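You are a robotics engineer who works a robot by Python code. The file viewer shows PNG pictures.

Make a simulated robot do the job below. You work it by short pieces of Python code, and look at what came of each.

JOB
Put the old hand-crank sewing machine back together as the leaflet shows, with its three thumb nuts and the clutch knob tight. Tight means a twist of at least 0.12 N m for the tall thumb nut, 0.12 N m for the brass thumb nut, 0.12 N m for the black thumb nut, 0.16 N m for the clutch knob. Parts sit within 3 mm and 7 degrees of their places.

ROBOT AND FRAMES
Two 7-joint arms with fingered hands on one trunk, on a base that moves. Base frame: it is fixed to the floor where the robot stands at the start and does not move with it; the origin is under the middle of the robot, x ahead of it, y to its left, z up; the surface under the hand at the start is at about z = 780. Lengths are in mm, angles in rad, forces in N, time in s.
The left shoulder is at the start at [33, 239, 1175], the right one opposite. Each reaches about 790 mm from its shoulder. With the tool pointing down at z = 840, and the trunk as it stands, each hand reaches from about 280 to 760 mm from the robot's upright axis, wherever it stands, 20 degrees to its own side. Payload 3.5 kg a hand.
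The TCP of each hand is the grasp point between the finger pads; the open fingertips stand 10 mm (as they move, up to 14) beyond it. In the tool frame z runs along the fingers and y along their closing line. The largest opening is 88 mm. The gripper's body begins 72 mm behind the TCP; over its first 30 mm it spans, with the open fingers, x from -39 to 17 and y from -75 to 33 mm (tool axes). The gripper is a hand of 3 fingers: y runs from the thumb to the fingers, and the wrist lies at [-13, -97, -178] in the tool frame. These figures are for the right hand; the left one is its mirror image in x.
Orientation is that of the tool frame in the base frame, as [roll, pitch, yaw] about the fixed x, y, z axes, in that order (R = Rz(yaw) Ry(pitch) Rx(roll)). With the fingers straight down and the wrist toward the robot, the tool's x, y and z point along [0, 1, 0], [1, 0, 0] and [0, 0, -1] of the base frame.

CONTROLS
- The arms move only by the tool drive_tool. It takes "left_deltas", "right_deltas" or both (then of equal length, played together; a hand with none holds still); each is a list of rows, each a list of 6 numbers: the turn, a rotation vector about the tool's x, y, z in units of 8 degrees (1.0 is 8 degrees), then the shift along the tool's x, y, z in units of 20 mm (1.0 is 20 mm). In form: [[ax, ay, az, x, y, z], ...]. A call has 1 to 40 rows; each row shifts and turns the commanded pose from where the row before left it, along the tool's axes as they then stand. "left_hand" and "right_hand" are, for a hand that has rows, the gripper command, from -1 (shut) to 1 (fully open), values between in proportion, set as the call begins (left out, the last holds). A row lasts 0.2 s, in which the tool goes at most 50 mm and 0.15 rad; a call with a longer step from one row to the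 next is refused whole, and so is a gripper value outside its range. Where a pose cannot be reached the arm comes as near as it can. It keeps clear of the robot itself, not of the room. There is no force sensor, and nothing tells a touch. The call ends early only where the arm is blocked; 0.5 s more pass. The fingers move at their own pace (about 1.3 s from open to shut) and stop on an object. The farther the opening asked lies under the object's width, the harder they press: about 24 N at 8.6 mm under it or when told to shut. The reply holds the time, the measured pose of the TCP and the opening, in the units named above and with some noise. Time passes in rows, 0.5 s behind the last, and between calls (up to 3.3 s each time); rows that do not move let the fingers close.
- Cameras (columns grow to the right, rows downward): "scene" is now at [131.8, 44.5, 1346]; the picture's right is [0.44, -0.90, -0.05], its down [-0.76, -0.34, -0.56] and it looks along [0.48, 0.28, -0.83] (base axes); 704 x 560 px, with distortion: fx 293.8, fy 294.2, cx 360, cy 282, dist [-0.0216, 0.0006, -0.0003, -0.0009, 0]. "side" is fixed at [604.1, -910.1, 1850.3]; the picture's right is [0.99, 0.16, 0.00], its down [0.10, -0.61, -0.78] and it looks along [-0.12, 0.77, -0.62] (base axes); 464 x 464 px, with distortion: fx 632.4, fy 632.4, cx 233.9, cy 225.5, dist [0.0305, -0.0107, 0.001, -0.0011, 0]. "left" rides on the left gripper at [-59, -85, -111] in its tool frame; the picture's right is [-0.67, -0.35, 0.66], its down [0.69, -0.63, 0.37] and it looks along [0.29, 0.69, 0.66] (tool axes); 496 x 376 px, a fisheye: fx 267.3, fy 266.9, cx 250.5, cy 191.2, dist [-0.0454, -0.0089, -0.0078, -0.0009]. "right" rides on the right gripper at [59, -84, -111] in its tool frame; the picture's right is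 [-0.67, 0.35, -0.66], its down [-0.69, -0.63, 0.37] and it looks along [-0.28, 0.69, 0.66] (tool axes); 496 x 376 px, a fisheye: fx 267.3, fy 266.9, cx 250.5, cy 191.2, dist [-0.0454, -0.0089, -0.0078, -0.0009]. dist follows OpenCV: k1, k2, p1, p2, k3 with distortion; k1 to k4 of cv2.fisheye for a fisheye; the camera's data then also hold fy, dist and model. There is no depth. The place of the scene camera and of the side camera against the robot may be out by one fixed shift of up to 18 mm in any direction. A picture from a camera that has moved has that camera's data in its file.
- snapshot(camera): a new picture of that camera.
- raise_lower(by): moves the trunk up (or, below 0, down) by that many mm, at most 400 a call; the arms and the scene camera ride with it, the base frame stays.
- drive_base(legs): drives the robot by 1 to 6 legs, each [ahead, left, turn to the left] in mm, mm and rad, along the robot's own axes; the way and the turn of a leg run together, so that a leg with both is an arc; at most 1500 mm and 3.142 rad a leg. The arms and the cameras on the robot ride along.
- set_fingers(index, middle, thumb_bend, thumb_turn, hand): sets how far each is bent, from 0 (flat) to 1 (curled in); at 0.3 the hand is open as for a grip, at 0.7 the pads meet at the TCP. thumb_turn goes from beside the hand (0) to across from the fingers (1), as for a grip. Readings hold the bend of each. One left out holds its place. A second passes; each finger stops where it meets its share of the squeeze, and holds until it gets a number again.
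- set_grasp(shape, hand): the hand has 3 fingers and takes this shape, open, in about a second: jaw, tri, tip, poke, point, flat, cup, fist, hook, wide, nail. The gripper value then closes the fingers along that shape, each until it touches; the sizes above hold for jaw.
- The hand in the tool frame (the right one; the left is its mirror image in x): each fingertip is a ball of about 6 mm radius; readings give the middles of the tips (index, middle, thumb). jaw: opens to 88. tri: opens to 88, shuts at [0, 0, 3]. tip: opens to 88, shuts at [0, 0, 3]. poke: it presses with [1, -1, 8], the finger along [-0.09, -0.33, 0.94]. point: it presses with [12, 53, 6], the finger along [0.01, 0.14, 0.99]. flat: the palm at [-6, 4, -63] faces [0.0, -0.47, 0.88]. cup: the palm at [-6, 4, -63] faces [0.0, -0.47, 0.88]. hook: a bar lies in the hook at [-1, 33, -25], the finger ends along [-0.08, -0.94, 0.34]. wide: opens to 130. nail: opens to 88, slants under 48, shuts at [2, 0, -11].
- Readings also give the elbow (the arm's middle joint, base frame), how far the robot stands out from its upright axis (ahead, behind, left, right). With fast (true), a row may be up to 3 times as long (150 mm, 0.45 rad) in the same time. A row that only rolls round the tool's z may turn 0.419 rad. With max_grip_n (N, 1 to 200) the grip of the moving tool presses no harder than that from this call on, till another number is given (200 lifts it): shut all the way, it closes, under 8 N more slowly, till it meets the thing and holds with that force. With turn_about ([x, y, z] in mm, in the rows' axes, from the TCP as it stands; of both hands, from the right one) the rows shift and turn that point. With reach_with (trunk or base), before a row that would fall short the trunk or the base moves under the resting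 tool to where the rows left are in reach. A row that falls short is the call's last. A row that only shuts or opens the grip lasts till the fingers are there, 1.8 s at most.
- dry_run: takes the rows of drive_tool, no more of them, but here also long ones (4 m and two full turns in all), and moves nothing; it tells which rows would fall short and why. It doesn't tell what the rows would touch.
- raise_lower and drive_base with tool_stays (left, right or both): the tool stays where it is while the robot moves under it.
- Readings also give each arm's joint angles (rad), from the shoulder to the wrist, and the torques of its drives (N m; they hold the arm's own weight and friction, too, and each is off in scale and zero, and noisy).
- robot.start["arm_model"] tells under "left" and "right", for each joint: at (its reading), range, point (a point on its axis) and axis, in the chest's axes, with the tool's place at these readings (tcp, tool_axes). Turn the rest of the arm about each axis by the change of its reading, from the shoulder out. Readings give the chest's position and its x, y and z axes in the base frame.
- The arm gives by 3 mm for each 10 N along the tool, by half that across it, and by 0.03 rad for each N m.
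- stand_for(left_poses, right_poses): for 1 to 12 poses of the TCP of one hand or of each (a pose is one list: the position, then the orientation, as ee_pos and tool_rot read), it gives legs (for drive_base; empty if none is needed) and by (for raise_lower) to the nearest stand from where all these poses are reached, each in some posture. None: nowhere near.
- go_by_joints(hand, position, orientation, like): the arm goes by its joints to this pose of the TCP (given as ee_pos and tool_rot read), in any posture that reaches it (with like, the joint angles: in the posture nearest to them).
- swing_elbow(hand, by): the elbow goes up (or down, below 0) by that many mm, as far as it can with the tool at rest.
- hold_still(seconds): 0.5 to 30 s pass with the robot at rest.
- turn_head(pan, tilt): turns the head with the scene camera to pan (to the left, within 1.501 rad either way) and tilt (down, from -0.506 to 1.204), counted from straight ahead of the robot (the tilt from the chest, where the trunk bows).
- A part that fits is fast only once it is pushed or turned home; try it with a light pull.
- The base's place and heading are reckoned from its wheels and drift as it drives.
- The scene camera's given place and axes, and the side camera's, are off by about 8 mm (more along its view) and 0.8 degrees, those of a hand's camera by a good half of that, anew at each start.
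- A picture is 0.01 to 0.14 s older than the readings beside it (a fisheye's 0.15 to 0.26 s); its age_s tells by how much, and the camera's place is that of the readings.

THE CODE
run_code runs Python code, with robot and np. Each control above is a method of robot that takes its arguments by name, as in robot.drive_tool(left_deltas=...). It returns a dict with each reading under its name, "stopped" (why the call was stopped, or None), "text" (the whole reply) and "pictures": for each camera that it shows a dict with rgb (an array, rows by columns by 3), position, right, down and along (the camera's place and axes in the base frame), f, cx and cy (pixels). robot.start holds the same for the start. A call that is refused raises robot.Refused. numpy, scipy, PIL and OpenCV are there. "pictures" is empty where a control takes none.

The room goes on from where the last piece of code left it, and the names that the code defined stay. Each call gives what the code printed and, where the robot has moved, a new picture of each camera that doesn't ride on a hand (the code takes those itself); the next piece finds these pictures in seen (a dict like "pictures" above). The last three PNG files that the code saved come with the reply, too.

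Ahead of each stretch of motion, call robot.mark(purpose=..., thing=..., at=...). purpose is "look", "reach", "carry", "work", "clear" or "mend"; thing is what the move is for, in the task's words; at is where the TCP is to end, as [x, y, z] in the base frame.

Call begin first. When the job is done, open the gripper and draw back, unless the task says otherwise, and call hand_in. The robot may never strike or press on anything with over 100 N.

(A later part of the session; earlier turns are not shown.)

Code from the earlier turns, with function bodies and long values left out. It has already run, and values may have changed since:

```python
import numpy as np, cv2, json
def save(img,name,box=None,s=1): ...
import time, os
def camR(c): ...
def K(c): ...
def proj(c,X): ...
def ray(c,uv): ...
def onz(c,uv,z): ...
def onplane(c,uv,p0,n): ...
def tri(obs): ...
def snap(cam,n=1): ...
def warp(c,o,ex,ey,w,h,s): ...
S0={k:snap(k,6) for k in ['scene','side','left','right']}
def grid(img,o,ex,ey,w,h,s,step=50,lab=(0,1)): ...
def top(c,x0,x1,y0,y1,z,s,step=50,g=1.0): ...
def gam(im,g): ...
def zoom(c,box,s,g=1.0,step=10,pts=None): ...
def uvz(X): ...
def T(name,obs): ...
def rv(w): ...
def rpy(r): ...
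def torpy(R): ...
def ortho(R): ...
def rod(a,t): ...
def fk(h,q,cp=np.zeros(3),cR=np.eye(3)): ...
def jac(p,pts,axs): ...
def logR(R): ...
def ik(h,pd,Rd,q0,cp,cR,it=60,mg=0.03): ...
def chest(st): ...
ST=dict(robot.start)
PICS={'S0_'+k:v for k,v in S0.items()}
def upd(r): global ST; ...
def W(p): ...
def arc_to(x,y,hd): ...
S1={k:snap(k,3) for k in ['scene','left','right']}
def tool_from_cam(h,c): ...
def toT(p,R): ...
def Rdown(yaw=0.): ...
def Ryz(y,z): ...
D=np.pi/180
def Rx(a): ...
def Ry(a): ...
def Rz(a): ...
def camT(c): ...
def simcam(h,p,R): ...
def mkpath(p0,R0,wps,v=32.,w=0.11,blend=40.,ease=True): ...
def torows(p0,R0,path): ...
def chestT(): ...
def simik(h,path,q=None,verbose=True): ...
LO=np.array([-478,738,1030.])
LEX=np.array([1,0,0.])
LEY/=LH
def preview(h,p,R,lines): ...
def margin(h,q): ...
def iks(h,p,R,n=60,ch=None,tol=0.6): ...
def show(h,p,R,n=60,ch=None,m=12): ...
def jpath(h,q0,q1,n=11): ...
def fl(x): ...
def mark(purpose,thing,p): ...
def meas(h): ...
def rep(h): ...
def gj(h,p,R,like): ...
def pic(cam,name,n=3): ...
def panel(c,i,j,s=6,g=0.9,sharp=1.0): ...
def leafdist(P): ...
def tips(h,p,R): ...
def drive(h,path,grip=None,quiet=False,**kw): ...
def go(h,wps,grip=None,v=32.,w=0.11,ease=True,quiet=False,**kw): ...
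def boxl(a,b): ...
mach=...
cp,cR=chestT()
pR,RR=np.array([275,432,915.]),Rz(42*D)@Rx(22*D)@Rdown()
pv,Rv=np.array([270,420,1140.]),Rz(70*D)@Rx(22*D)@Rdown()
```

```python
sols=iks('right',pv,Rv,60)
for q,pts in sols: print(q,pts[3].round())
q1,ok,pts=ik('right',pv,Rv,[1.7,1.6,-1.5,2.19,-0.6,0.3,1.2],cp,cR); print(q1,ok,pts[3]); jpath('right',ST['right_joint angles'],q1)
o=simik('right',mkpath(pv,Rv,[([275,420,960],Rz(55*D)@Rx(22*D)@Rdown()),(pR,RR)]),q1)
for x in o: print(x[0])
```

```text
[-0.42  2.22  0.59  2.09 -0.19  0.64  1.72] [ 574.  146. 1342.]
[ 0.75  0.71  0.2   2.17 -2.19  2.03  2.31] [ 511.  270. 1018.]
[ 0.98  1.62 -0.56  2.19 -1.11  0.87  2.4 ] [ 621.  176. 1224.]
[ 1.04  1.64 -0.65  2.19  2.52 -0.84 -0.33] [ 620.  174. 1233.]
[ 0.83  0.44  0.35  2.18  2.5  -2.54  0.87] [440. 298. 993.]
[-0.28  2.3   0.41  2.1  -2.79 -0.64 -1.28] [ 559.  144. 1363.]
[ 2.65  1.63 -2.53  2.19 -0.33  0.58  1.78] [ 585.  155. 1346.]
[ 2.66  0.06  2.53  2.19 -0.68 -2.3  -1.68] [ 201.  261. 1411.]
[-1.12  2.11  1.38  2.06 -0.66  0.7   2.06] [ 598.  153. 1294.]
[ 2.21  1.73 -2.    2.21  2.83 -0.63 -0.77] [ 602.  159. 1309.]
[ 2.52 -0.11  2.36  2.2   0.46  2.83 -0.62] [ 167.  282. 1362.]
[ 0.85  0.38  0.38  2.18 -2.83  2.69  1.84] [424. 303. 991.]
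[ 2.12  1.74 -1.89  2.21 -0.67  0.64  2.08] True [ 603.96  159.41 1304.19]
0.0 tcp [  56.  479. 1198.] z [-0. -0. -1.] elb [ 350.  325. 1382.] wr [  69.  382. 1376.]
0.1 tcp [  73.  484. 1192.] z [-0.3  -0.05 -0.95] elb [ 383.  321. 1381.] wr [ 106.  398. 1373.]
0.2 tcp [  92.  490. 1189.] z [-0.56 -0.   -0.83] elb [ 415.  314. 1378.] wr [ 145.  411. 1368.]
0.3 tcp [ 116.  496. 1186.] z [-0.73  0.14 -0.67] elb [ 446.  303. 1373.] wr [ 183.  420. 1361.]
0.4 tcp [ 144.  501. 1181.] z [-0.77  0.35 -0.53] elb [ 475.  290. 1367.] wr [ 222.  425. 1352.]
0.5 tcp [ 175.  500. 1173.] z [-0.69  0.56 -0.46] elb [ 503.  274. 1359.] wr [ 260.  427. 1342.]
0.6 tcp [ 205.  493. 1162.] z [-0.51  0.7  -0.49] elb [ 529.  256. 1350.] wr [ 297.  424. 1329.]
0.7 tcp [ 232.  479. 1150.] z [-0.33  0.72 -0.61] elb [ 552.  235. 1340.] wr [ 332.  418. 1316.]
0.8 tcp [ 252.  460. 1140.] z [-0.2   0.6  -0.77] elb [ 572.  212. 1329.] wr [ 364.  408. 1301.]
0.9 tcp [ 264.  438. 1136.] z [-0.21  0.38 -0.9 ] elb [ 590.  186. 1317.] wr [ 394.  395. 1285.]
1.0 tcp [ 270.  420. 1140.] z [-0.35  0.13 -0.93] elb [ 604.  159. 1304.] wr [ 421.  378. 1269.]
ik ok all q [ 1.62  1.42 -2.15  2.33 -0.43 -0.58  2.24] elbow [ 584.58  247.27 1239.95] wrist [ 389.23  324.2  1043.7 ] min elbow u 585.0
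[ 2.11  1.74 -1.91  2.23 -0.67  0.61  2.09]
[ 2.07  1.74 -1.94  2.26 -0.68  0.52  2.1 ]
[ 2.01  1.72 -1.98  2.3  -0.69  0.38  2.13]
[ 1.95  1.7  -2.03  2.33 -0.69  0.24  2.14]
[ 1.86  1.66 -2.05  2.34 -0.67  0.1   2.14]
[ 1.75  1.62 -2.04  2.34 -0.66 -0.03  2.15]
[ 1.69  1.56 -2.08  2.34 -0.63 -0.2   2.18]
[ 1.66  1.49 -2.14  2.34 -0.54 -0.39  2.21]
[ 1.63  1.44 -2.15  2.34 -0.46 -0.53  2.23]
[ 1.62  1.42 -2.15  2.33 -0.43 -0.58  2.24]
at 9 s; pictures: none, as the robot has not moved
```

```python
mark('look','bobbin well of the sewing machine',pR)
r=gj('right',pv,Rv,q1)
r=go('right',[([275,420,960],Rz(55*D)@Rx(22*D)@Rdown()),(pR,RR)],grip=-0.7)
cR1=pic('right','R1',10)
p3,R3=np.array([-150,490,880.]),Rdown(-15*D)
mark('reach','shuttle hook cup',p3)
r=go('left',[([-200,540,940],Rdown(-5*D)),(p3,R3)])
c3=pic('left','L3',6)
save(zoom(cR1,(0,0,496,376),2.6,0.5,50),'a.png')
save(zoom(c3,(150,0,496,376),3,0.8,50),'b.png')
```

```text
right t 13.3 pos [ 269.67  420.57 1139.6 ] err [-0.33  0.57 -0.4 ] rot err deg [-0.35  0.04 -0.25] w 87.8 q [2.03, 1.747, -1.78, 2.217, -0.707, 0.663, 2.122] elb [ 607.  155. 1298.] chest z 1173.9
right t 15.7 pos [274.07 433.77 916.3 ] err [-0.93  1.77  1.3 ] rot err deg [0.11 0.1  0.07] w 11.6 q [1.662, 1.412, -2.199, 2.344, -0.44, -0.602, 2.271] elb [ 580.  248. 1245.] chest z 1173.8
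left t 18.4 pos [-149.98  488.95  881.5 ] err [ 0.02 -1.05  1.5 ] rot err deg [-0.06  0.13  0.11] w 87.7 q [1.026, 1.363, -1.253, 2.114, 1.004, -0.983, 1.325] elb [-401.  231. 1159.] chest z 1175.0
at 18 s; pictures: scene, side, a.png, b.png
```

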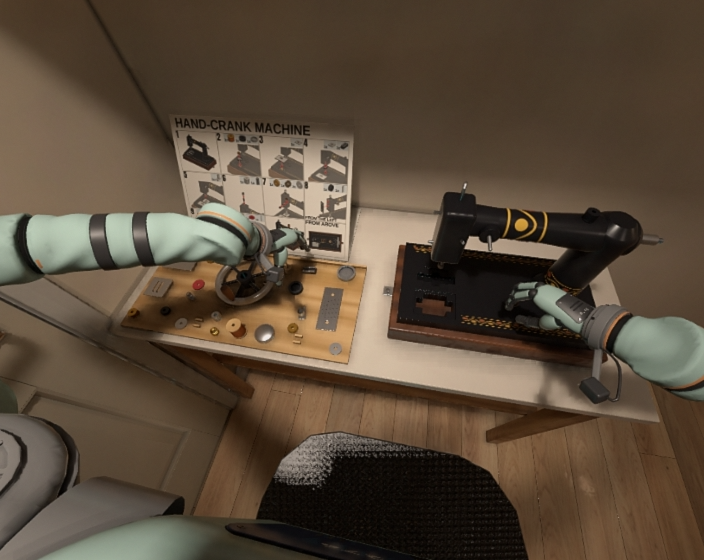

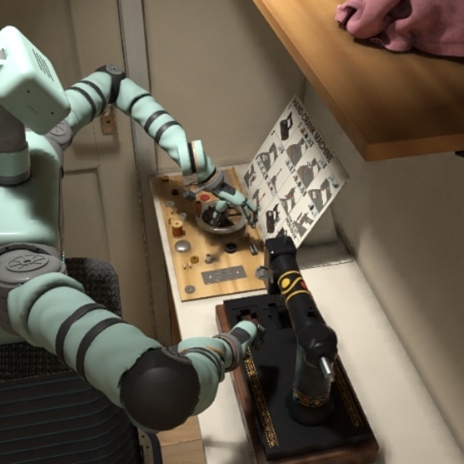

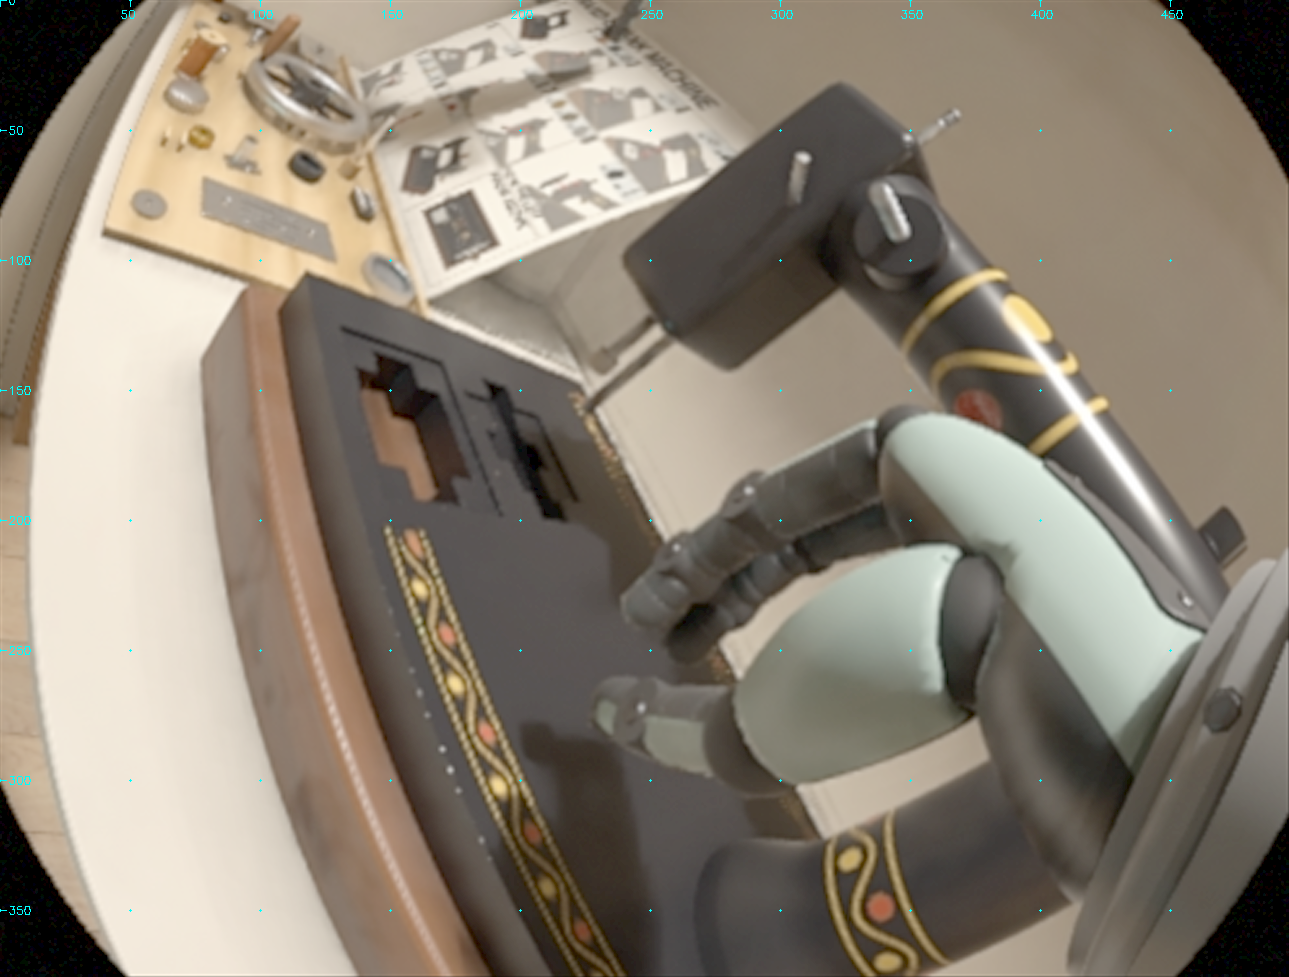

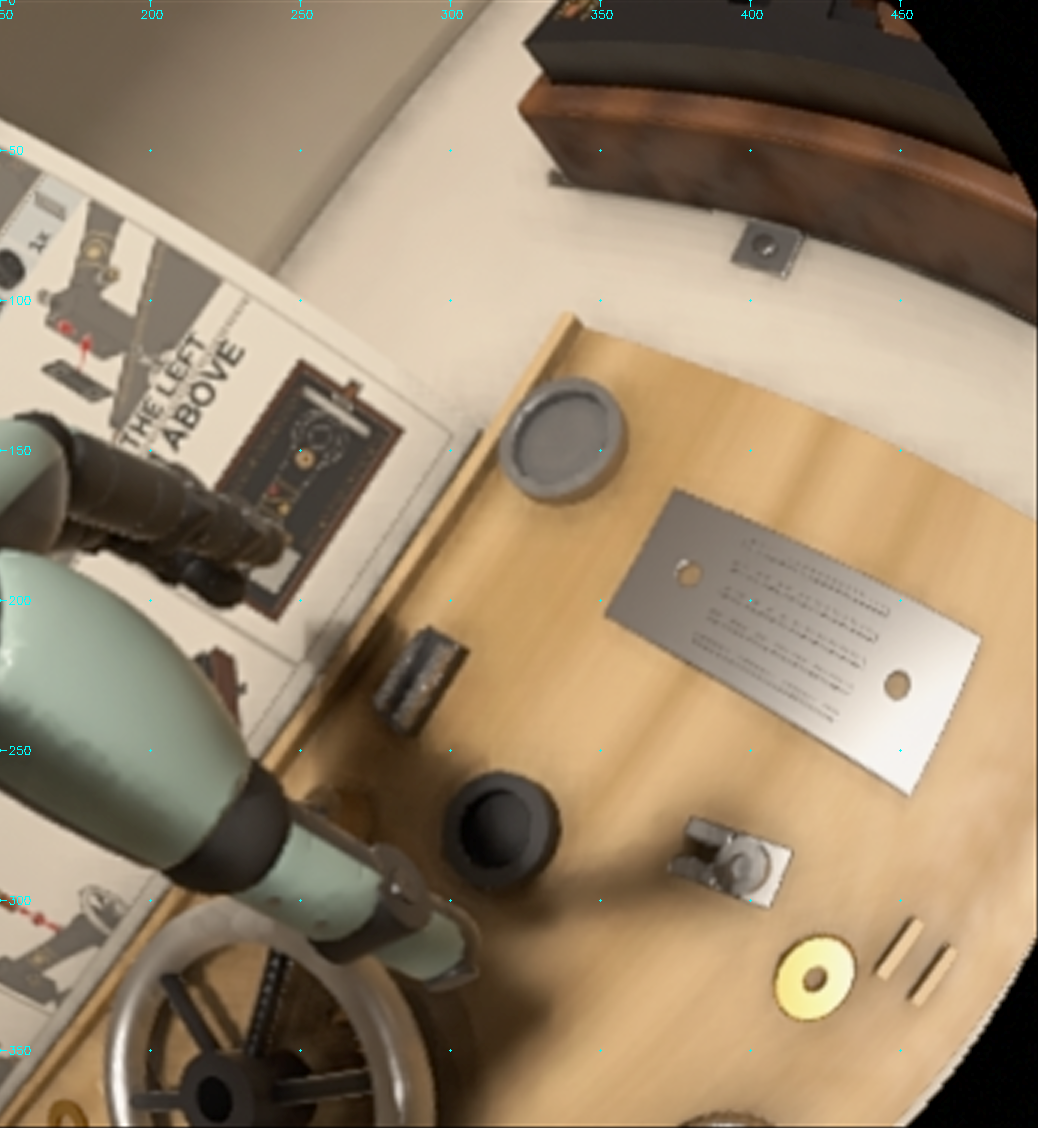

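```python
from scipy.optimize import least_squares
from scipy.sparse import lil_matrix
for k in ['S0_scene','S0_left','S0_right','S0_side','S1_scene','S1_left','S1_right']:
    if 'cam' not in PICS[k]:
        c=camT(PICS[k]); c['cam']=k[3:]; c['ep']=0 if k[1]=='0' else 1; PICS[k]=c
for k in ['L1','L2','L3','R1']: PICS[k]['ep']=1
pic('scene','S2_scene',4)['ep']=1
EP=1
CAL={'left':np.zeros(6),'right':np.zeros(6),'scene':np.zeros(6),'side':np.zeros(6)}
EPD={0:np.zeros(3),1:np.zeros(3)}; VD={}
def applycal(c,cal,epd,vd):
    R=ortho(camR(c)); p=c['position']+R@cal[3:]; R=R@rv(cal[:3])
    Re=Rz(epd[2]); p=Re@(p-np.array([100,20,0]))+np.array([100+epd[0],20+epd[1],0]); R=Re@R
    p=p+vd[3:]; R=rv(vd[:3])@R
    d=dict(c); d['position']=p; d['right'],d['down'],d['along']=R.T; return d
def C(name,vd=True):
    c=PICS[name]; return applycal(c,CAL[c['cam']],EPD[c.get('ep',EP)],VD.get(name,np.zeros(6)) if vd else np.zeros(6))
def gray(c): 
    if 'gray' not in c: c['gray']=cv2.cvtColor(c['rgb'],cv2.COLOR_RGB2GRAY).astype(np.float32)
    return c['gray']
def patch(c,X,ex,ey,half,s):
    n=int(round(half*s)); u,v=np.meshgrid(np.arange(-n,n+1)/s,np.arange(-n,n+1)/s)
    p=proj(c,X+u.reshape(-1,1)*ex+v.reshape(-1,1)*ey).reshape(u.shape+(2,)).astype(np.float32)
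    h,w=c['rgb'].shape[:2]
    ok=p[...,0].min()>1 and p[...,1].min()>1 and p[...,0].max()<w-2 and p[...,1].max()<h-2
    if c['model']=='fisheye': ok=ok and np.hypot(p[...,0]-c['cx'],p[...,1]-c['cy']).max()<262
    ok=ok and (X-c['position'])@c['along']>20
    return cv2.remap(gray(c),p[...,0],p[...,1],cv2.INTER_CUBIC),ok
def res_at(c,X,ex,ey):
    p=proj(c,[X,X+ex,X+ey]); return np.linalg.svd(np.array([p[1]-p[0],p[2]-p[0]]))[1]
def match(cr,c,X,ex,ey,half=14,srch=12,s=2.):
    a,ok=patch(cr,X,ex,ey,half,s)
    if not ok: return None
    _,ok=patch(c,X,ex,ey,half,0.5)
    if not ok: return None
    b,_=patch(c,X,ex,ey,half+srch,s)
    ra,rb=res_at(cr,X,ex,ey)[1],res_at(c,X,ex,ey)[1]
    if rb<0.22: return None
    d=(0.75/rb)**2-(0.75/ra)**2
    if d>0.01:
        a=cv2.GaussianBlur(patch(cr,X,ex,ey,half+5,s)[0],(0,0),np.sqrt(d)*s); m=(a.shape[0]-(2*int(round(half*s))+1))//2; a=a[m:-m,m:-m]
    elif d<-0.01: b=cv2.GaussianBlur(b,(0,0),np.sqrt(-d)*s)
    M=cv2.matchTemplate(b,a,cv2.TM_CCOEFF_NORMED); j,i=np.unravel_index(M.argmax(),M.shape)
    if min(i,j)<1 or max(i,j)>M.shape[0]-2: return None
    dx=(M[j,i-1]-M[j,i+1])/(2*(M[j,i-1]-2*M[j,i]+M[j,i+1])); dy=(M[j-1,i]-M[j+1,i])/(2*(M[j-1,i]-2*M[j,i]+M[j+1,i]))
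    n=(M.shape[0]-1)/2; off=np.array([i+dx-n,j+dy-n])/s
    return proj(c,X+off[0]*ex+off[1]*ey)[0],M[j,i],off
TR={}  # name -> dict(X, obs{view:uv})
def seed(ref,o,ex,ey,w,h,tag,n=60,md=14,half=14,mask=None,q=0.05):
    c=C(ref); s=1.5; im=cv2.cvtColor(warp(c,o,ex,ey,w,h,s),cv2.COLOR_RGB2GRAY)
    pts=cv2.goodFeaturesToTrack(im,n,q,md*s,blockSize=9)
    for i,p in enumerate(pts[:,0]):
        X=np.array(o)+p[0]/s*np.array(ex)+p[1]/s*np.array(ey)
        if patch(c,X,np.array(ex,float),np.array(ey,float),half,0.5)[1]:
            TR['%s%s_%d'%(tag,ref,i)]=dict(X=X,ex=np.array(ex,float),ey=np.array(ey,float),ref=ref,half=half,tag=tag,obs={ref:proj(c,X)[0]})
def track(views,srch=12,thr=0.88,tags=None):
    cs={v:C(v) for v in set(views)|{t['ref'] for t in TR.values() if 'ref' in t}}
    for v in cs: cs[v]['gray']=gray(PICS[v])
    for k,t in TR.items():
        if 'ref' not in t or (tags and t['tag'] not in tags): continue
        cr=cs[t['ref']]; X=onplane(cr,t['obs'][t['ref']],t['X'],np.cross(t['ex'],t['ey']))[0]
        for v in views:
            if v==t['ref']: continue
            m=match(cr,cs[v],X,t['ex'],t['ey'],t['half'],srch)
            if m is not None and m[1]>thr: t['obs'][v]=m[0]
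            elif v in t['obs']: del t['obs'][v]
for ref in ['L1','L2','L3']: seed(ref,LO,LEX,LEY,410,285,'leaf',n=70,md=18)
views=['S0_scene','S0_left','S0_right','S1_scene','S1_left','S1_right','L1','L2','L3','R1','S2_scene']
t=time.time(); track(views,srch=22); print(time.time()-t,len(TR),{v:sum(v in t['obs'] for t in TR.values()) for v in views})
```

```text
9.14340090751648 186 {'S0_scene': 151, 'S0_left': 149, 'S0_right': 85, 'S1_scene': 152, 'S1_left': 161, 'S1_right': 142, 'L1': 77, 'L2': 130, 'L3': 120, 'R1': 69, 'S2_scene': 108}
at 18 s; pictures: none, as the robot has not moved
```

```python
SIGV=np.array([0.0012]*3+[0.4]*3)
def BA(verbose=True,drop=2.0):
    vs=sorted({v for t in TR.values() for v in t['obs'] if len(t['obs'])>=2})
    ks=[k for k,t in TR.items() if len(t['obs'])>=(3 if 'ref' in t else 2)]
    cams=['left','right','scene','side']; eps=sorted(e for e in EPD if e!=1)
    nv=len(vs); o1=24; o2=o1+3*len(eps); o3=o2+6*nv
    x=np.r_[np.concatenate([CAL[c] for c in cams]),np.concatenate([EPD[e] for e in eps]),np.concatenate([VD.get(v,np.zeros(6)) for v in vs])]
    Xs=np.array([TR[k]['X'] for k in ks],float)
    sig=np.r_[[0.008]*3+[5]*3,[0.008]*3+[5]*3,[0.014]*3+[12]*3,[0.014]*3+[12]*3,[15,15,0.03]*len(eps),np.concatenate([SIGV*(3 if PICS[v]['cam'] in('scene',) else 1) for v in vs])]
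    ob={v:[(i,TR[k]['obs'][v],TR[k].get('sig',0.35)) for i,k in enumerate(ks) if v in TR[k]['obs']] for v in vs}
    for it in range(8):
        n=len(x); H=np.diag(1/sig**2); g=-x/sig**2
        Hpp=np.zeros((len(ks),3,3)); gp=np.zeros((len(ks),3)); Hcp=np.zeros((len(ks),n,3)); res={}
        for vi,v in enumerate(vs):
            if not ob[v]: continue
            c=PICS[v]; ci=cams.index(c['cam']); e=c.get('ep',EP)
            idx=list(range(6*ci,6*ci+6))+list(range(o2+6*vi,o2+6*vi+6))+([] if e==1 else list(range(o1+3*eps.index(e),o1+3*eps.index(e)+3)))
            ii=np.array([o[0] for o in ob[v]]); uv=np.array([o[1] for o in ob[v]]); sg=np.array([o[2] for o in ob[v]])
            def f(y,X): return proj(applycal(c,y[:6],y[12:] if len(y)>12 else np.zeros(3),y[6:12]),X)
            y=x[idx]; p0=f(y,Xs[ii]); r=uv-p0; res[v]=(ii,r)
            Jc=np.stack([(f(y+1e-5*np.eye(len(y))[j],Xs[ii])-p0)/1e-5 for j in range(len(y))],2)
            Jp=np.stack([(f(y,Xs[ii]+1e-3*np.eye(3)[j])-p0)/1e-3 for j in range(3)],2)
            w=1/sg**2/(1+(np.linalg.norm(r,axis=1)/sg/(2.5 if it>1 else 10))**2)
            H[np.ix_(idx,idx)]+=np.einsum('n,nai,naj->ij',w,Jc,Jc); g[idx]+=np.einsum('n,nai,na->i',w,Jc,r)
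            Hpp[ii]+=np.einsum('n,nai,naj->nij',w,Jp,Jp); gp[ii]+=np.einsum('n,nai,na->ni',w,Jp,r)
            Hcp[np.ix_(ii,idx)]+=np.einsum('n,nai,naj->nij',w,Jc,Jp)
        Hi=np.linalg.inv(Hpp+1e-6*np.eye(3)); Y=Hcp@Hi
        S=H-np.einsum('nij,nkj->ik',Y,Hcp,optimize=True); dx=np.linalg.solve(S,g-np.einsum('nij,nj->i',Y,gp))
        Xs+=np.einsum('nij,nj->ni',Hi,gp-np.einsum('nij,i->nj',Hcp,dx)); x=x+dx
    sd=np.sqrt(np.diag(np.linalg.inv(S)))
    for i,c in enumerate(cams): CAL[c]=x[6*i:6*i+6].copy()
    for i,e in enumerate(eps): EPD[e]=x[o1+3*i:o1+3*i+3].copy()
    for i,v in enumerate(vs): VD[v]=x[o2+6*i:o2+6*i+6].copy()
    for i,k in enumerate(ks): TR[k]['X']=Xs[i].copy()
    if verbose:
        for i,c in enumerate(cams): print(c,'rot deg',CAL[c][:3]/D,'t',CAL[c][3:],'sd',sd[6*i:6*i+3]/D,sd[6*i+3:6*i+6])
        print({e:(EPD[e][:2],round(EPD[e][2]/D,2)) for e in eps})
        for v in (vs if verbose is True else verbose):
            if v in res: print(' ',v,len(res[v][0]),'med res %.2f'%np.median(np.linalg.norm(res[v][1],axis=1)),'vd',VD[v][:3]/D,VD[v][3:])
    return res,ks
res,ks=BA()
Xl=np.array([TR[k]['X'] for k in ks]); m=np.median(Xl,0); 
d=leafdist(Xl); print(np.percentile(d,[5,25,50,75,95]))
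good=abs(d-np.median(d))<12; m=Xl[good].mean(0); U,S_,V=np.linalg.svd(Xl[good]-m); print(m,V,np.median(abs((Xl[good]-m)@V[2])))
```

```text
left rot deg [-0.08  0.07 -0.07] t [-4.33 -4.67 -0.9 ] sd [0.08 0.07 0.08] [1.22 1.56 1.57]
right rot deg [-0.15 -0.43 -0.19] t [  1.18 -11.82   2.32] sd [0.11 0.1  0.09] [2.06 1.27 1.42]
scene rot deg [ 0.22 -0.13  0.81] t [ -8.6  -13.5  -13.61] sd [0.17 0.16 0.15] [1.63 2.09 2.21]
side rot deg [0. 0. 0.] t [0. 0. 0.] sd [0.8 0.8 0.8] [12. 12. 12.]
{0: (array([-2.63, -0.91]), np.float64(0.07))}
  L1 71 med res 0.07 vd [ 0.08 -0.09  0.06] [0.26 0.86 0.26]
  L2 120 med res 0.09 vd [-0.01  0.07  0.02] [-0.79 -0.39 -1.36]
  L3 108 med res 0.07 vd [ 0.07  0.05 -0.04] [0.32 0.33 0.69]
  R1 68 med res 0.14 vd [ 0.02 -0.02  0.16] [-0.17 -0.2   0.11]
  S0_left 149 med res 0.07 vd [ 0.01 -0.    0.02] [0.   0.12 0.15]
  S0_right 85 med res 0.07 vd [-0.06 -0.01 -0.01] [-0.06 -0.09 -0.24]
  S0_scene 151 med res 0.07 vd [-0.02  0.01 -0.01] [ 0.51 -0.25  0.13]
  S1_left 159 med res 0.07 vd [-0.13 -0.03 -0.05] [ 0.21 -0.77  0.22]
  S1_right 142 med res 0.07 vd [ 0.04 -0.   -0.15] [0.24 0.15 0.15]
  S1_scene 152 med res 0.07 vd [ 0.01  0.02 -0.01] [-0.42  0.07  0.03]
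  S2_scene 108 med res 0.06 vd [ 0.01  0.02 -0.02] [-0.19  0.15  0.01]
[ 2.47  4.26  5.84  7.53 10.07]
[-226.48  659.52  913.39] [[ 0.95  0.16  0.25]
 [-0.3   0.47  0.83]
 [ 0.02 -0.87  0.5 ]] 0.124164678202277
at 18 s; pictures: none, as the robot has not moved
```

```python
def topT(c,u0,u1,v0,v1,z,s,step=10,g=1.0,lab=20):
    if isinstance(c,str): c=C(c)
    im=warp(c,[u0,v1,z],[1,0,0],[0,-1,0],u1-u0,v1-v0,s)
    if g!=1: im=gam(im,g)
    im=np.ascontiguousarray(im)
    if step:
        for u in np.arange(np.ceil(u0/step)*step,u1,step):
            x=int(round((u-u0)*s))
            if u%lab==0: cv2.putText(im,str(int(u)),(x-10,12),0,.38,(0,255,255),1)
            for v in np.arange(np.ceil(v0/step)*step,v1+.01,step): cv2.circle(im,(x,int(round((v1-v)*s))),1 if (u%lab==0 and v%lab==0) else 0,(0,255,255),-1)
        for v in np.arange(np.ceil(v0/lab)*lab,v1,lab): cv2.putText(im,str(int(v)),(1,int((v1-v)*s)+4),0,.38,(0,255,255),1)
    return im
save(np.hstack([topT(v,-200,20,320,580,785,2.4) for v in ['L3','S1_left']]),'a.png')
save(np.hstack([topT(v,-200,20,320,580,785,2.4) for v in ['S2_scene','S1_right']]),'b.png')
save(np.vstack([np.hstack([topT(v,60,260,400,600,845,3,g=0.5) for v in ['R1','S1_right']]),np.hstack([topT(v,60,260,400,600,845,3,g=0.5) for v in ['S0_scene','S2_scene']])]),'c.png')
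```

```text
at 18 s; pictures: a.png, b.png, c.png
```

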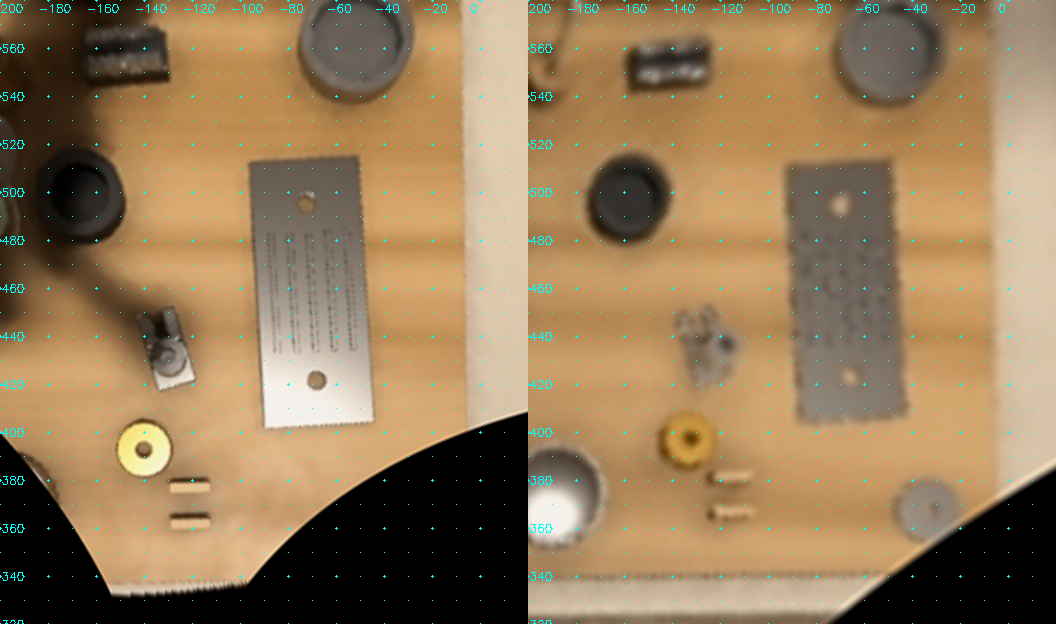

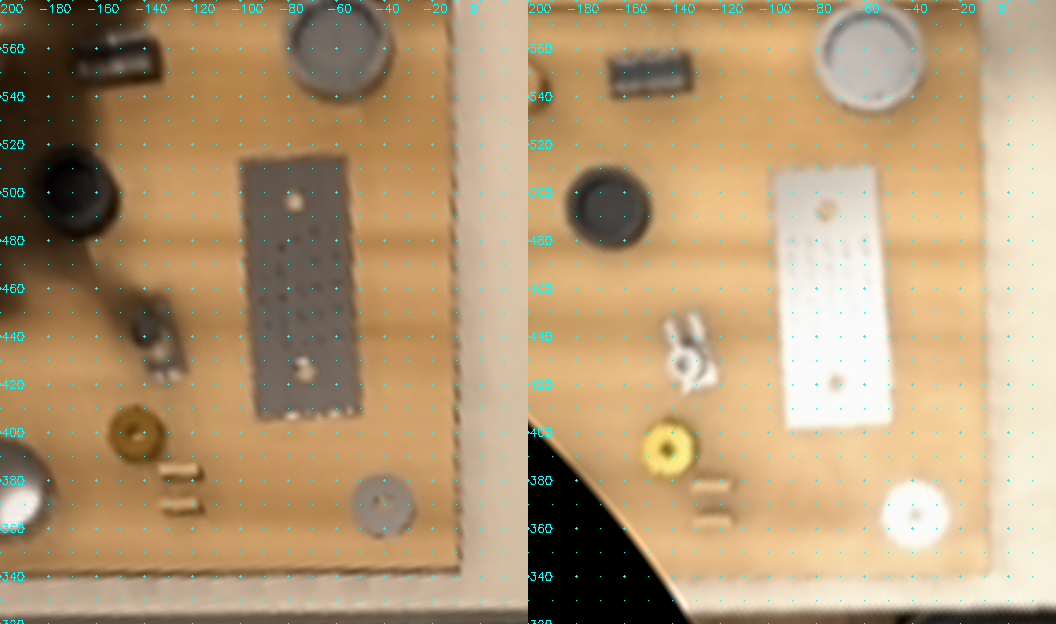

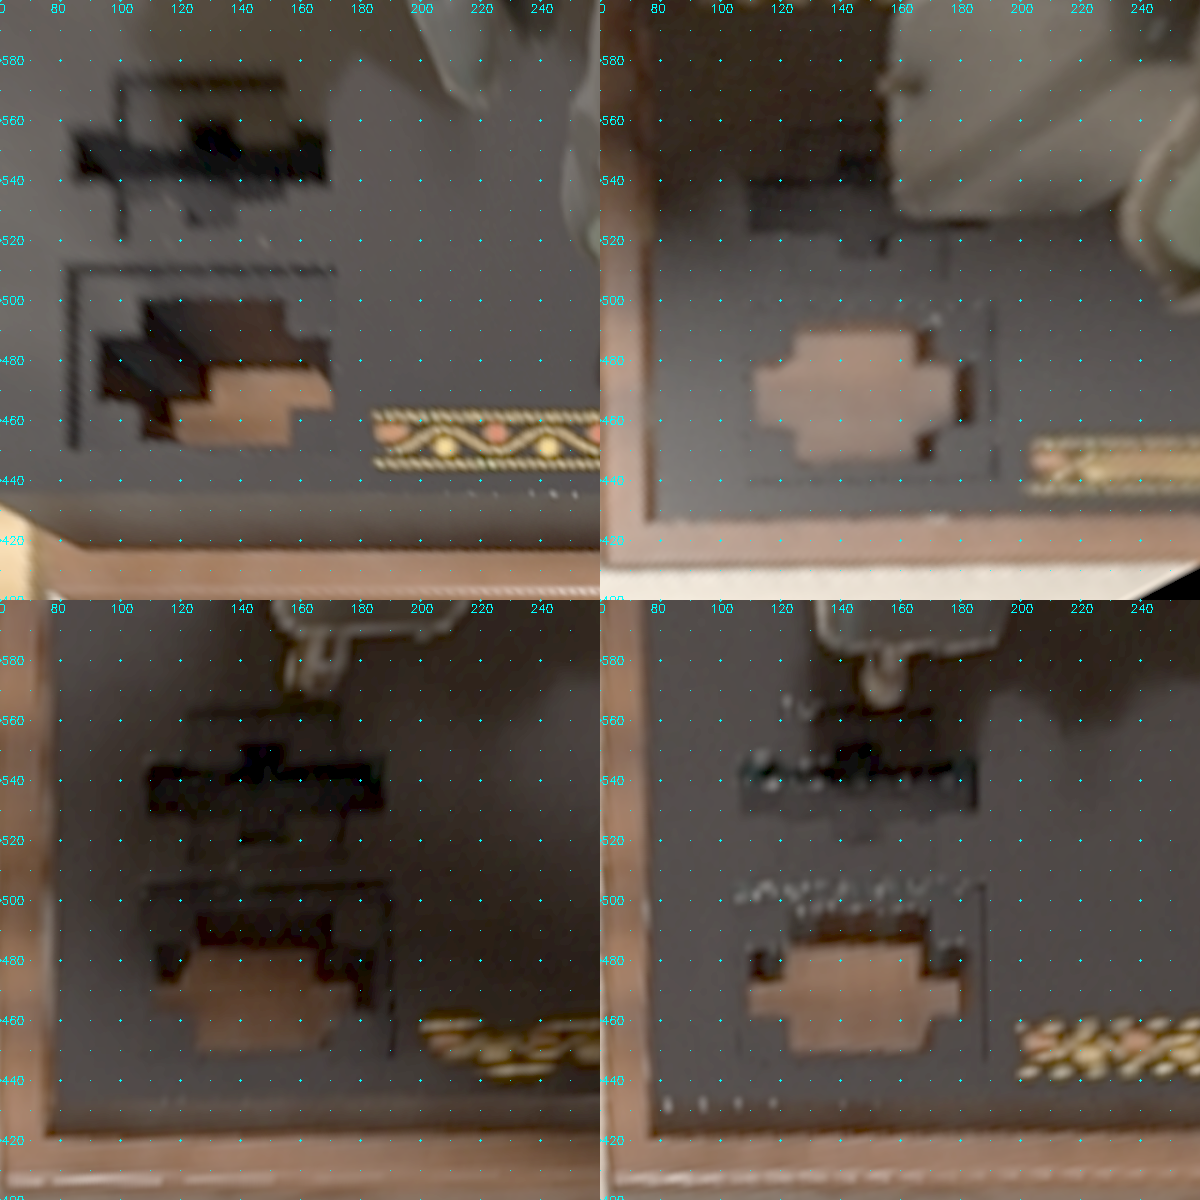

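```python
EX=np.array([1.,0,0]); EYm=np.array([0,-1.,0]); EZ=np.array([0,0,1.])
def addpt(name,ref,X,tag,half=12,ex=EX,ey=EYm):
    X=np.array(X,float); TR[name]=dict(X=X,ex=np.array(ex,float),ey=np.array(ey,float),ref=ref,half=half,tag=tag,obs={ref:proj(C(ref),X)[0]})
def addpt_from(name,ref,uv,zshown,z,tag,half=12):
    c=C(ref); X=onz(c,proj(c,[uv[0],uv[1],zshown])[0],z)[0]; addpt(name,ref,X,tag,half)
for n,uv in dict(fp_h1=(-72.5,495.5),fp_h2=(-68,421.5),fp_c1=(-96.5,513),fp_c2=(-51,515),fp_c3=(-44,404),fp_c4=(-90,402),bn=(-140,393),ch1=(-121,378),ch2=(-121,363),fd=(-147,556)).items():
    addpt_from(n,'L3',uv,785,792,'tray')
for n,uv in dict(w1=(94,488),w2=(108,500),w3=(107,453),w4=(157,452),w5=(171,464),w6=(169,486),g1=(188,454),g2=(208,452),g3=(225,455),g4=(243,451),bc=(88,438),s1=(84,555),s2=(169,540)).items():
    addpt_from(n,'R1',uv,845,853,'bed',half=10)
save(topT('L1',-520,-260,400,620,790,3),'a.png')
save(topT('S1_left',-520,-200,320,620,790,3),'b.png')
track(views,srch=10,tags=['tray'],thr=0.85); track(views,srch=8,tags=['bed'],thr=0.8)
res,ks=BA()
for k in ks:
    if TR[k]['tag']!='leaf': print(k,TR[k]['X'],{v:round(float(np.linalg.norm(proj(C(v),TR[k]['X'])[0]-uv)),1) for v,uv in TR[k]['obs'].items()})
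```

```text
left rot deg [-0.06  0.07  0.02] t [-3.9  -5.06 -1.75] sd [0.08 0.07 0.08] [1.2  1.56 1.54]
right rot deg [-0.12 -0.53 -0.15] t [  2.29 -10.57   2.55] sd [0.1  0.09 0.09] [2.02 1.14 1.4 ]
scene rot deg [ 0.28 -0.12  0.92] t [ -8.27 -11.97 -14.36] sd [0.17 0.16 0.14] [1.57 2.   2.17]
side rot deg [0. 0. 0.] t [0. 0. 0.] sd [0.8 0.8 0.8] [12. 12. 12.]
{0: (array([-2.43, -0.64]), np.float64(0.06))}
  L1 71 med res 0.08 vd [ 0.09 -0.08  0.07] [0.19 0.87 0.31]
  L2 120 med res 0.09 vd [-0.    0.07  0.02] [-0.71 -0.43 -1.37]
  L3 114 med res 0.08 vd [ 0.04  0.04 -0.05] [0.31 0.32 0.6 ]
  R1 73 med res 0.14 vd [ 0.05 -0.03  0.23] [-0.13 -0.15  0.21]
  S0_left 153 med res 0.07 vd [ 0.   -0.01  0.03] [-0.01  0.1   0.19]
  S0_right 87 med res 0.07 vd [-0.06 -0.01 -0.02] [-0.06 -0.08 -0.39]
  S0_scene 153 med res 0.08 vd [-0.03  0.01  0.01] [ 0.55 -0.18  0.31]
  S1_left 161 med res 0.07 vd [-0.12 -0.02 -0.05] [ 0.21 -0.72  0.22]
  S1_right 147 med res 0.07 vd [ 0.03 -0.01 -0.2 ] [0.19 0.1  0.2 ]
  S1_scene 157 med res 0.07 vd [ 0.01  0.01 -0.02] [-0.36  0.06  0.07]
  S2_scene 113 med res 0.06 vd [ 0.03  0.02 -0.04] [-0.28  0.06 -0.21]
fp_c1 [-96.53 507.03 794.42] {'L3': 0.1, 'S0_scene': 0.2, 'S0_left': 0.1, 'S1_scene': 0.1, 'S1_left': 0.4, 'S2_scene': 0.0}
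fp_c2 [-53.39 508.11 795.44] {'L3': 0.3, 'S0_scene': 0.0, 'S0_left': 0.1, 'S1_scene': 0.1, 'S1_left': 0.3, 'R1': 0.2, 'S2_scene': 0.1}
fp_c3 [-45.79 402.64 792.3 ] {'L3': 0.2, 'S0_right': 0.2, 'S1_right': 0.2}
fp_c4 [-90.77 400.76 796.49] {'L3': 0.1, 'S0_left': 0.0, 'S0_right': 0.2, 'S1_right': 0.1}
bn [-137.31  392.5   803.17] {'L3': 0.1, 'S0_left': 0.1, 'S1_right': 0.2}
ch2 [-120.26  363.46  794.12] {'L3': 0.1, 'S1_right': 0.6, 'R1': 0.5}
w4 [166.36 443.85 853.58] {'R1': 0.1, 'S1_scene': 0.3, 'S1_right': 3.0, 'S2_scene': 0.2}
w5 [179.28 455.78 853.4 ] {'R1': 0.2, 'S1_scene': 0.2, 'S2_scene': 0.2}
w6 [179.87 473.35 856.24] {'R1': 0.4, 'S1_scene': 0.5, 'S2_scene': 0.4}
at 18 s; pictures: a.png, b.png
```

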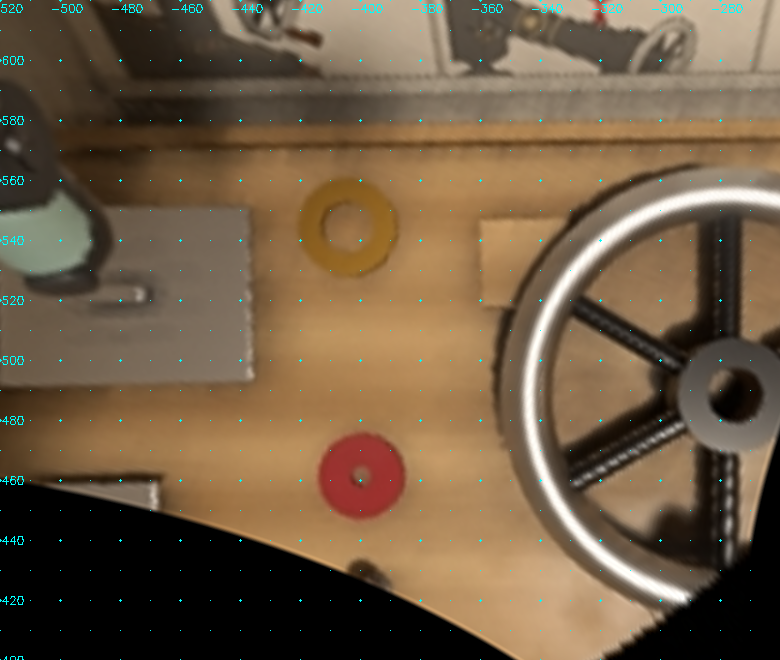

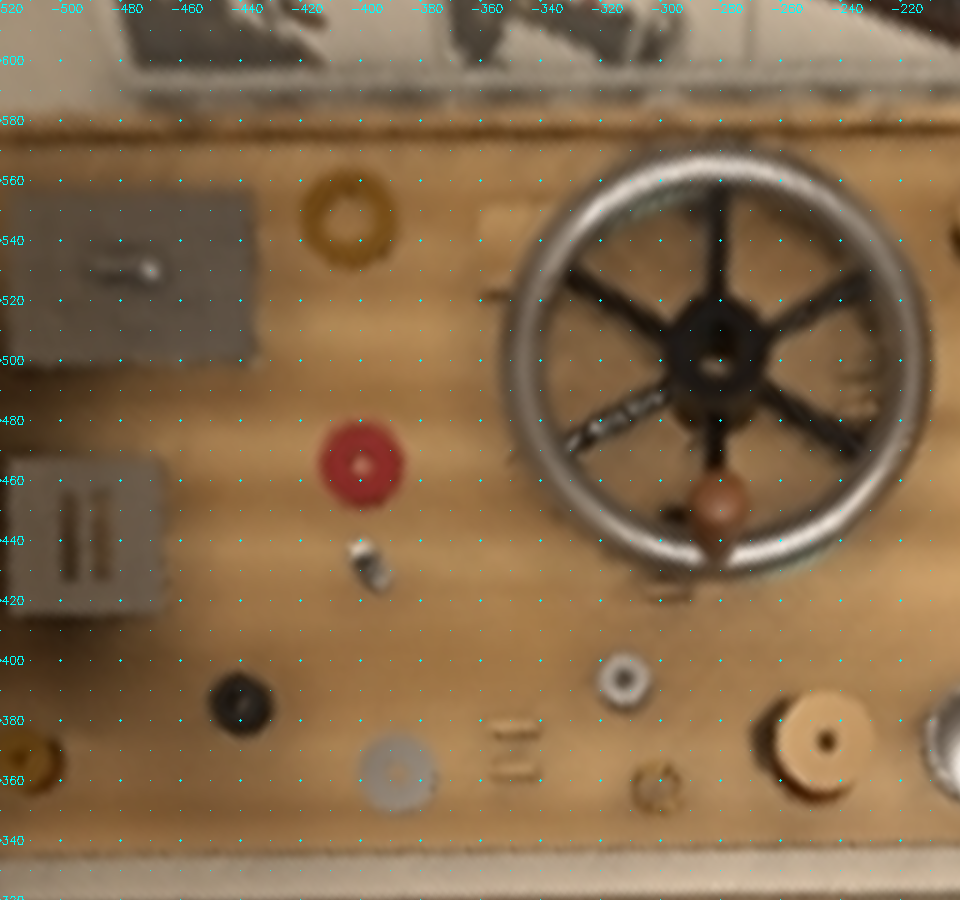

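```python
from scipy.ndimage import map_coordinates, gaussian_filter
def view(c,X,half,s,g=0.8,curves=None,up=(0,0,1),pts=None,norm=False):
    """virtual upright pinhole crop looking at X; half in mm at X, s px per mm"""
    if isinstance(c,str): c=C(c)
    X=np.array(X,float); a=X-c['position']; d=np.linalg.norm(a); a/=d
    ex=np.cross(a,np.array(up,float)); ex/=np.linalg.norm(ex); ey=np.cross(a,ex)
    hx,hy=(half,half) if np.isscalar(half) else half
    o=X-ex*hx-ey*hy; im=warp(c,o,ex,ey,2*hx,2*hy,s)
    if norm:
        lo,hi=np.percentile(im,[0.5,norm]); im=np.clip((im.astype(float)-lo)/(hi-lo),0,1)*255
    im=np.ascontiguousarray(gam(im,g))
    def pp(P):
        Y=np.atleast_2d(P)-c['position']; Y=c['position']+Y*(d/(Y@a))[:,None]-o; return np.stack([Y@ex,Y@ey],1)*s
    for cu in (curves or []):
        for q in pp(cu): cv2.circle(im,(int(round(q[0])),int(round(q[1]))),0 if s<6 else 1,(0,255,0),-1)
    if pts is not None:
        for q in pp(pts): cv2.drawMarker(im,(int(round(q[0])),int(round(q[1]))),(255,0,255),0,9,1)
    VIEWS.append((c,o,ex,ey,s)); return im
VIEWS=[]
def vpix(i,xy):
    c,o,ex,ey,s=VIEWS[i]; return proj(c,o+ex*xy[0]/s+ey*xy[1]/s)[0]
def basis(n):
    n=np.array(n,float); n/=np.linalg.norm(n); a=np.cross(n,[0,0,1.] if abs(n[2])<0.9 else [0,1.,0]); a/=np.linalg.norm(a); return a,np.cross(n,a),n
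def circ(ctr,r,n=(0,0,1),N=48,cam=None,side=0,span=80):
    a,b,n=basis(n); ctr=np.array(ctr,float)
    if side==0: t=np.linspace(0,2*np.pi,N,endpoint=False)
    else:
        d=cam['position']-ctr; t0=np.arctan2(d@b,d@a)+(0 if side>0 else np.pi); t=t0+np.linspace(-span*D,span*D,N//2)
    return ctr+r*(np.outer(np.cos(t),a)+np.outer(np.sin(t),b))
def seg(a,b,N=12,m=0.1): 
    a=np.array(a,float);b=np.array(b,float); return a+np.outer(np.linspace(m,1-m,N),b-a)
def sil(cam,a,b,r,N=8,m=0.15,sides=(1,-1)):
    a=np.array(a,float);b=np.array(b,float); n=(b-a)/np.linalg.norm(b-a); d=cam['position']-a; d-=n*(d@n); L=np.linalg.norm(d); d/=L; t=np.cross(n,d)
    ca=r/L; sa=np.sqrt(1-ca*ca); return [seg(a+r*(ca*d+s*sa*t),b+r*(ca*d+s*sa*t),N,m) for s in sides]
def _im(c,g):
    key='im%.2f'%g; nm=c.get('name')
    return (c['rgb']/255.)**g*255
def edgefit(model,p0,views,free=None,rngs=(2.5,1.5,1.0,1.0),prior=None,g=0.7,thr=3.,verbose=True):
    p=np.array(p0,float); free=np.arange(len(p)) if free is None else np.array(free)
    cs=[C(v) if isinstance(v,str) else v for v in views]; ims=[_im(c,g) for c in cs]
    for rg in rngs:
        obs=[]
        for c,im in zip(cs,ims):
            cu=model(p,c); 
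            if not cu: obs.append(None); continue
            P=[proj(c,x) for x in cu]; Tn=np.vstack([np.gradient(x,axis=0) for x in P]); P=np.vstack(P)
            Tn/=np.linalg.norm(Tn,axis=1,keepdims=True)+1e-9; Nn=np.c_[-Tn[:,1],Tn[:,0]]
            ts=np.arange(-rg-0.5,rg+0.51,0.125); prof=0
            for dt in (-0.7,0,0.7):
                Q=P[:,None]+ts[None,:,None]*Nn[:,None]+dt*Tn[:,None]
                x0,y0=np.maximum(np.floor(Q.reshape(-1,2).min(0)).astype(int)-4,0); x1,y1=np.ceil(Q.reshape(-1,2).max(0)).astype(int)+5
                sub=im[y0:y1,x0:x1]
                prof=prof+np.stack([map_coordinates(sub[...,k],[Q[...,1]-y0,Q[...,0]-x0],order=3,mode='nearest') for k in range(3)],-1)/3
            G=np.linalg.norm(prof[:,8:]-prof[:,:-8],axis=2)/1.732; tt=ts[4:-4]
            j=(G*np.exp(-0.5*(tt/(1.3*rg))**2)).argmax(1)
            for _ in range(6):
                jl=np.maximum(j-1,0); jr=np.minimum(j+1,len(tt)-1); I=np.arange(len(j))
                j=np.where(G[I,jl]>G[I,j],jl,np.where(G[I,jr]>G[I,j],jr,j))
            gm=G[np.arange(len(j)),j]; w=np.clip(gm/(4*thr),0,1)*(gm>thr)*(j>0)*(j<len(tt)-1)
            obs.append((P+tt[j][:,None]*Nn,Nn,w))
        def f(y):
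            q=p.copy(); q[free]=y; r=[]
            for c,o in zip(cs,obs):
                if o is not None: r.append(((proj(c,np.vstack(model(q,c)))-o[0])*o[1]).sum(1)*o[2])
            if prior is not None: r.append(((q-np.array(p0))/np.array(prior))[free]*0.5)
            return np.concatenate(r)
        s=least_squares(f,p[free],loss='soft_l1',f_scale=0.25,diff_step=None,x_scale=1.0,jac='3-point'); p[free]=s.x
    if verbose:
        try: sd=np.sqrt(np.diag(np.linalg.inv(s.jac.T@s.jac)))*0.5
        except: sd=None
        print('fit',p,'sd',sd,'med res %.2f'%np.median(abs(s.fun[s.fun!=0])),'used',[None if o is None else '%d/%d'%((o[2]>0).sum(),len(o[2])) for o in obs])
    return p
def tile(ims,nc):
    h=max(i.shape[0] for i in ims); w=max(i.shape[1] for i in ims); nr=-(-len(ims)//nc); o=np.zeros((h*nr,w*nc,3),np.uint8)
    for k,i in enumerate(ims): o[(k//nc)*h:(k//nc)*h+i.shape[0],(k%nc)*w:(k%nc)*w+i.shape[1]]=i
    return o
def showfit(model,p,views,X,half,s,name='a.png',g=0.7,nc=4,both=True,norm=False):
    cs=[C(v) if isinstance(v,str) else v for v in views]
    ims=[view(c,X,half,s,g,model(p,c),norm=norm) for c in cs]
    if both: ims=[view(c,X,half,s,g,norm=norm) for c in cs]+ims; nc=len(cs)
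    save(tile(ims,nc),name)
ims=[]
for X in ([-55,555,797],[-163,492,797],[-147,548,797],[-130,432,800]):
    for v in ['L3','R1','S2_scene']: ims.append(view(v,X,30,5,0.7))
save(tile([ims[i+3*j] for i in range(3) for j in range(4)],4),'a.png')
save(tile([view('R1',[150,520,880],(70,60),8,0.5)],1),'b.png')
```

```text
at 18 s; pictures: a.png, b.png
```

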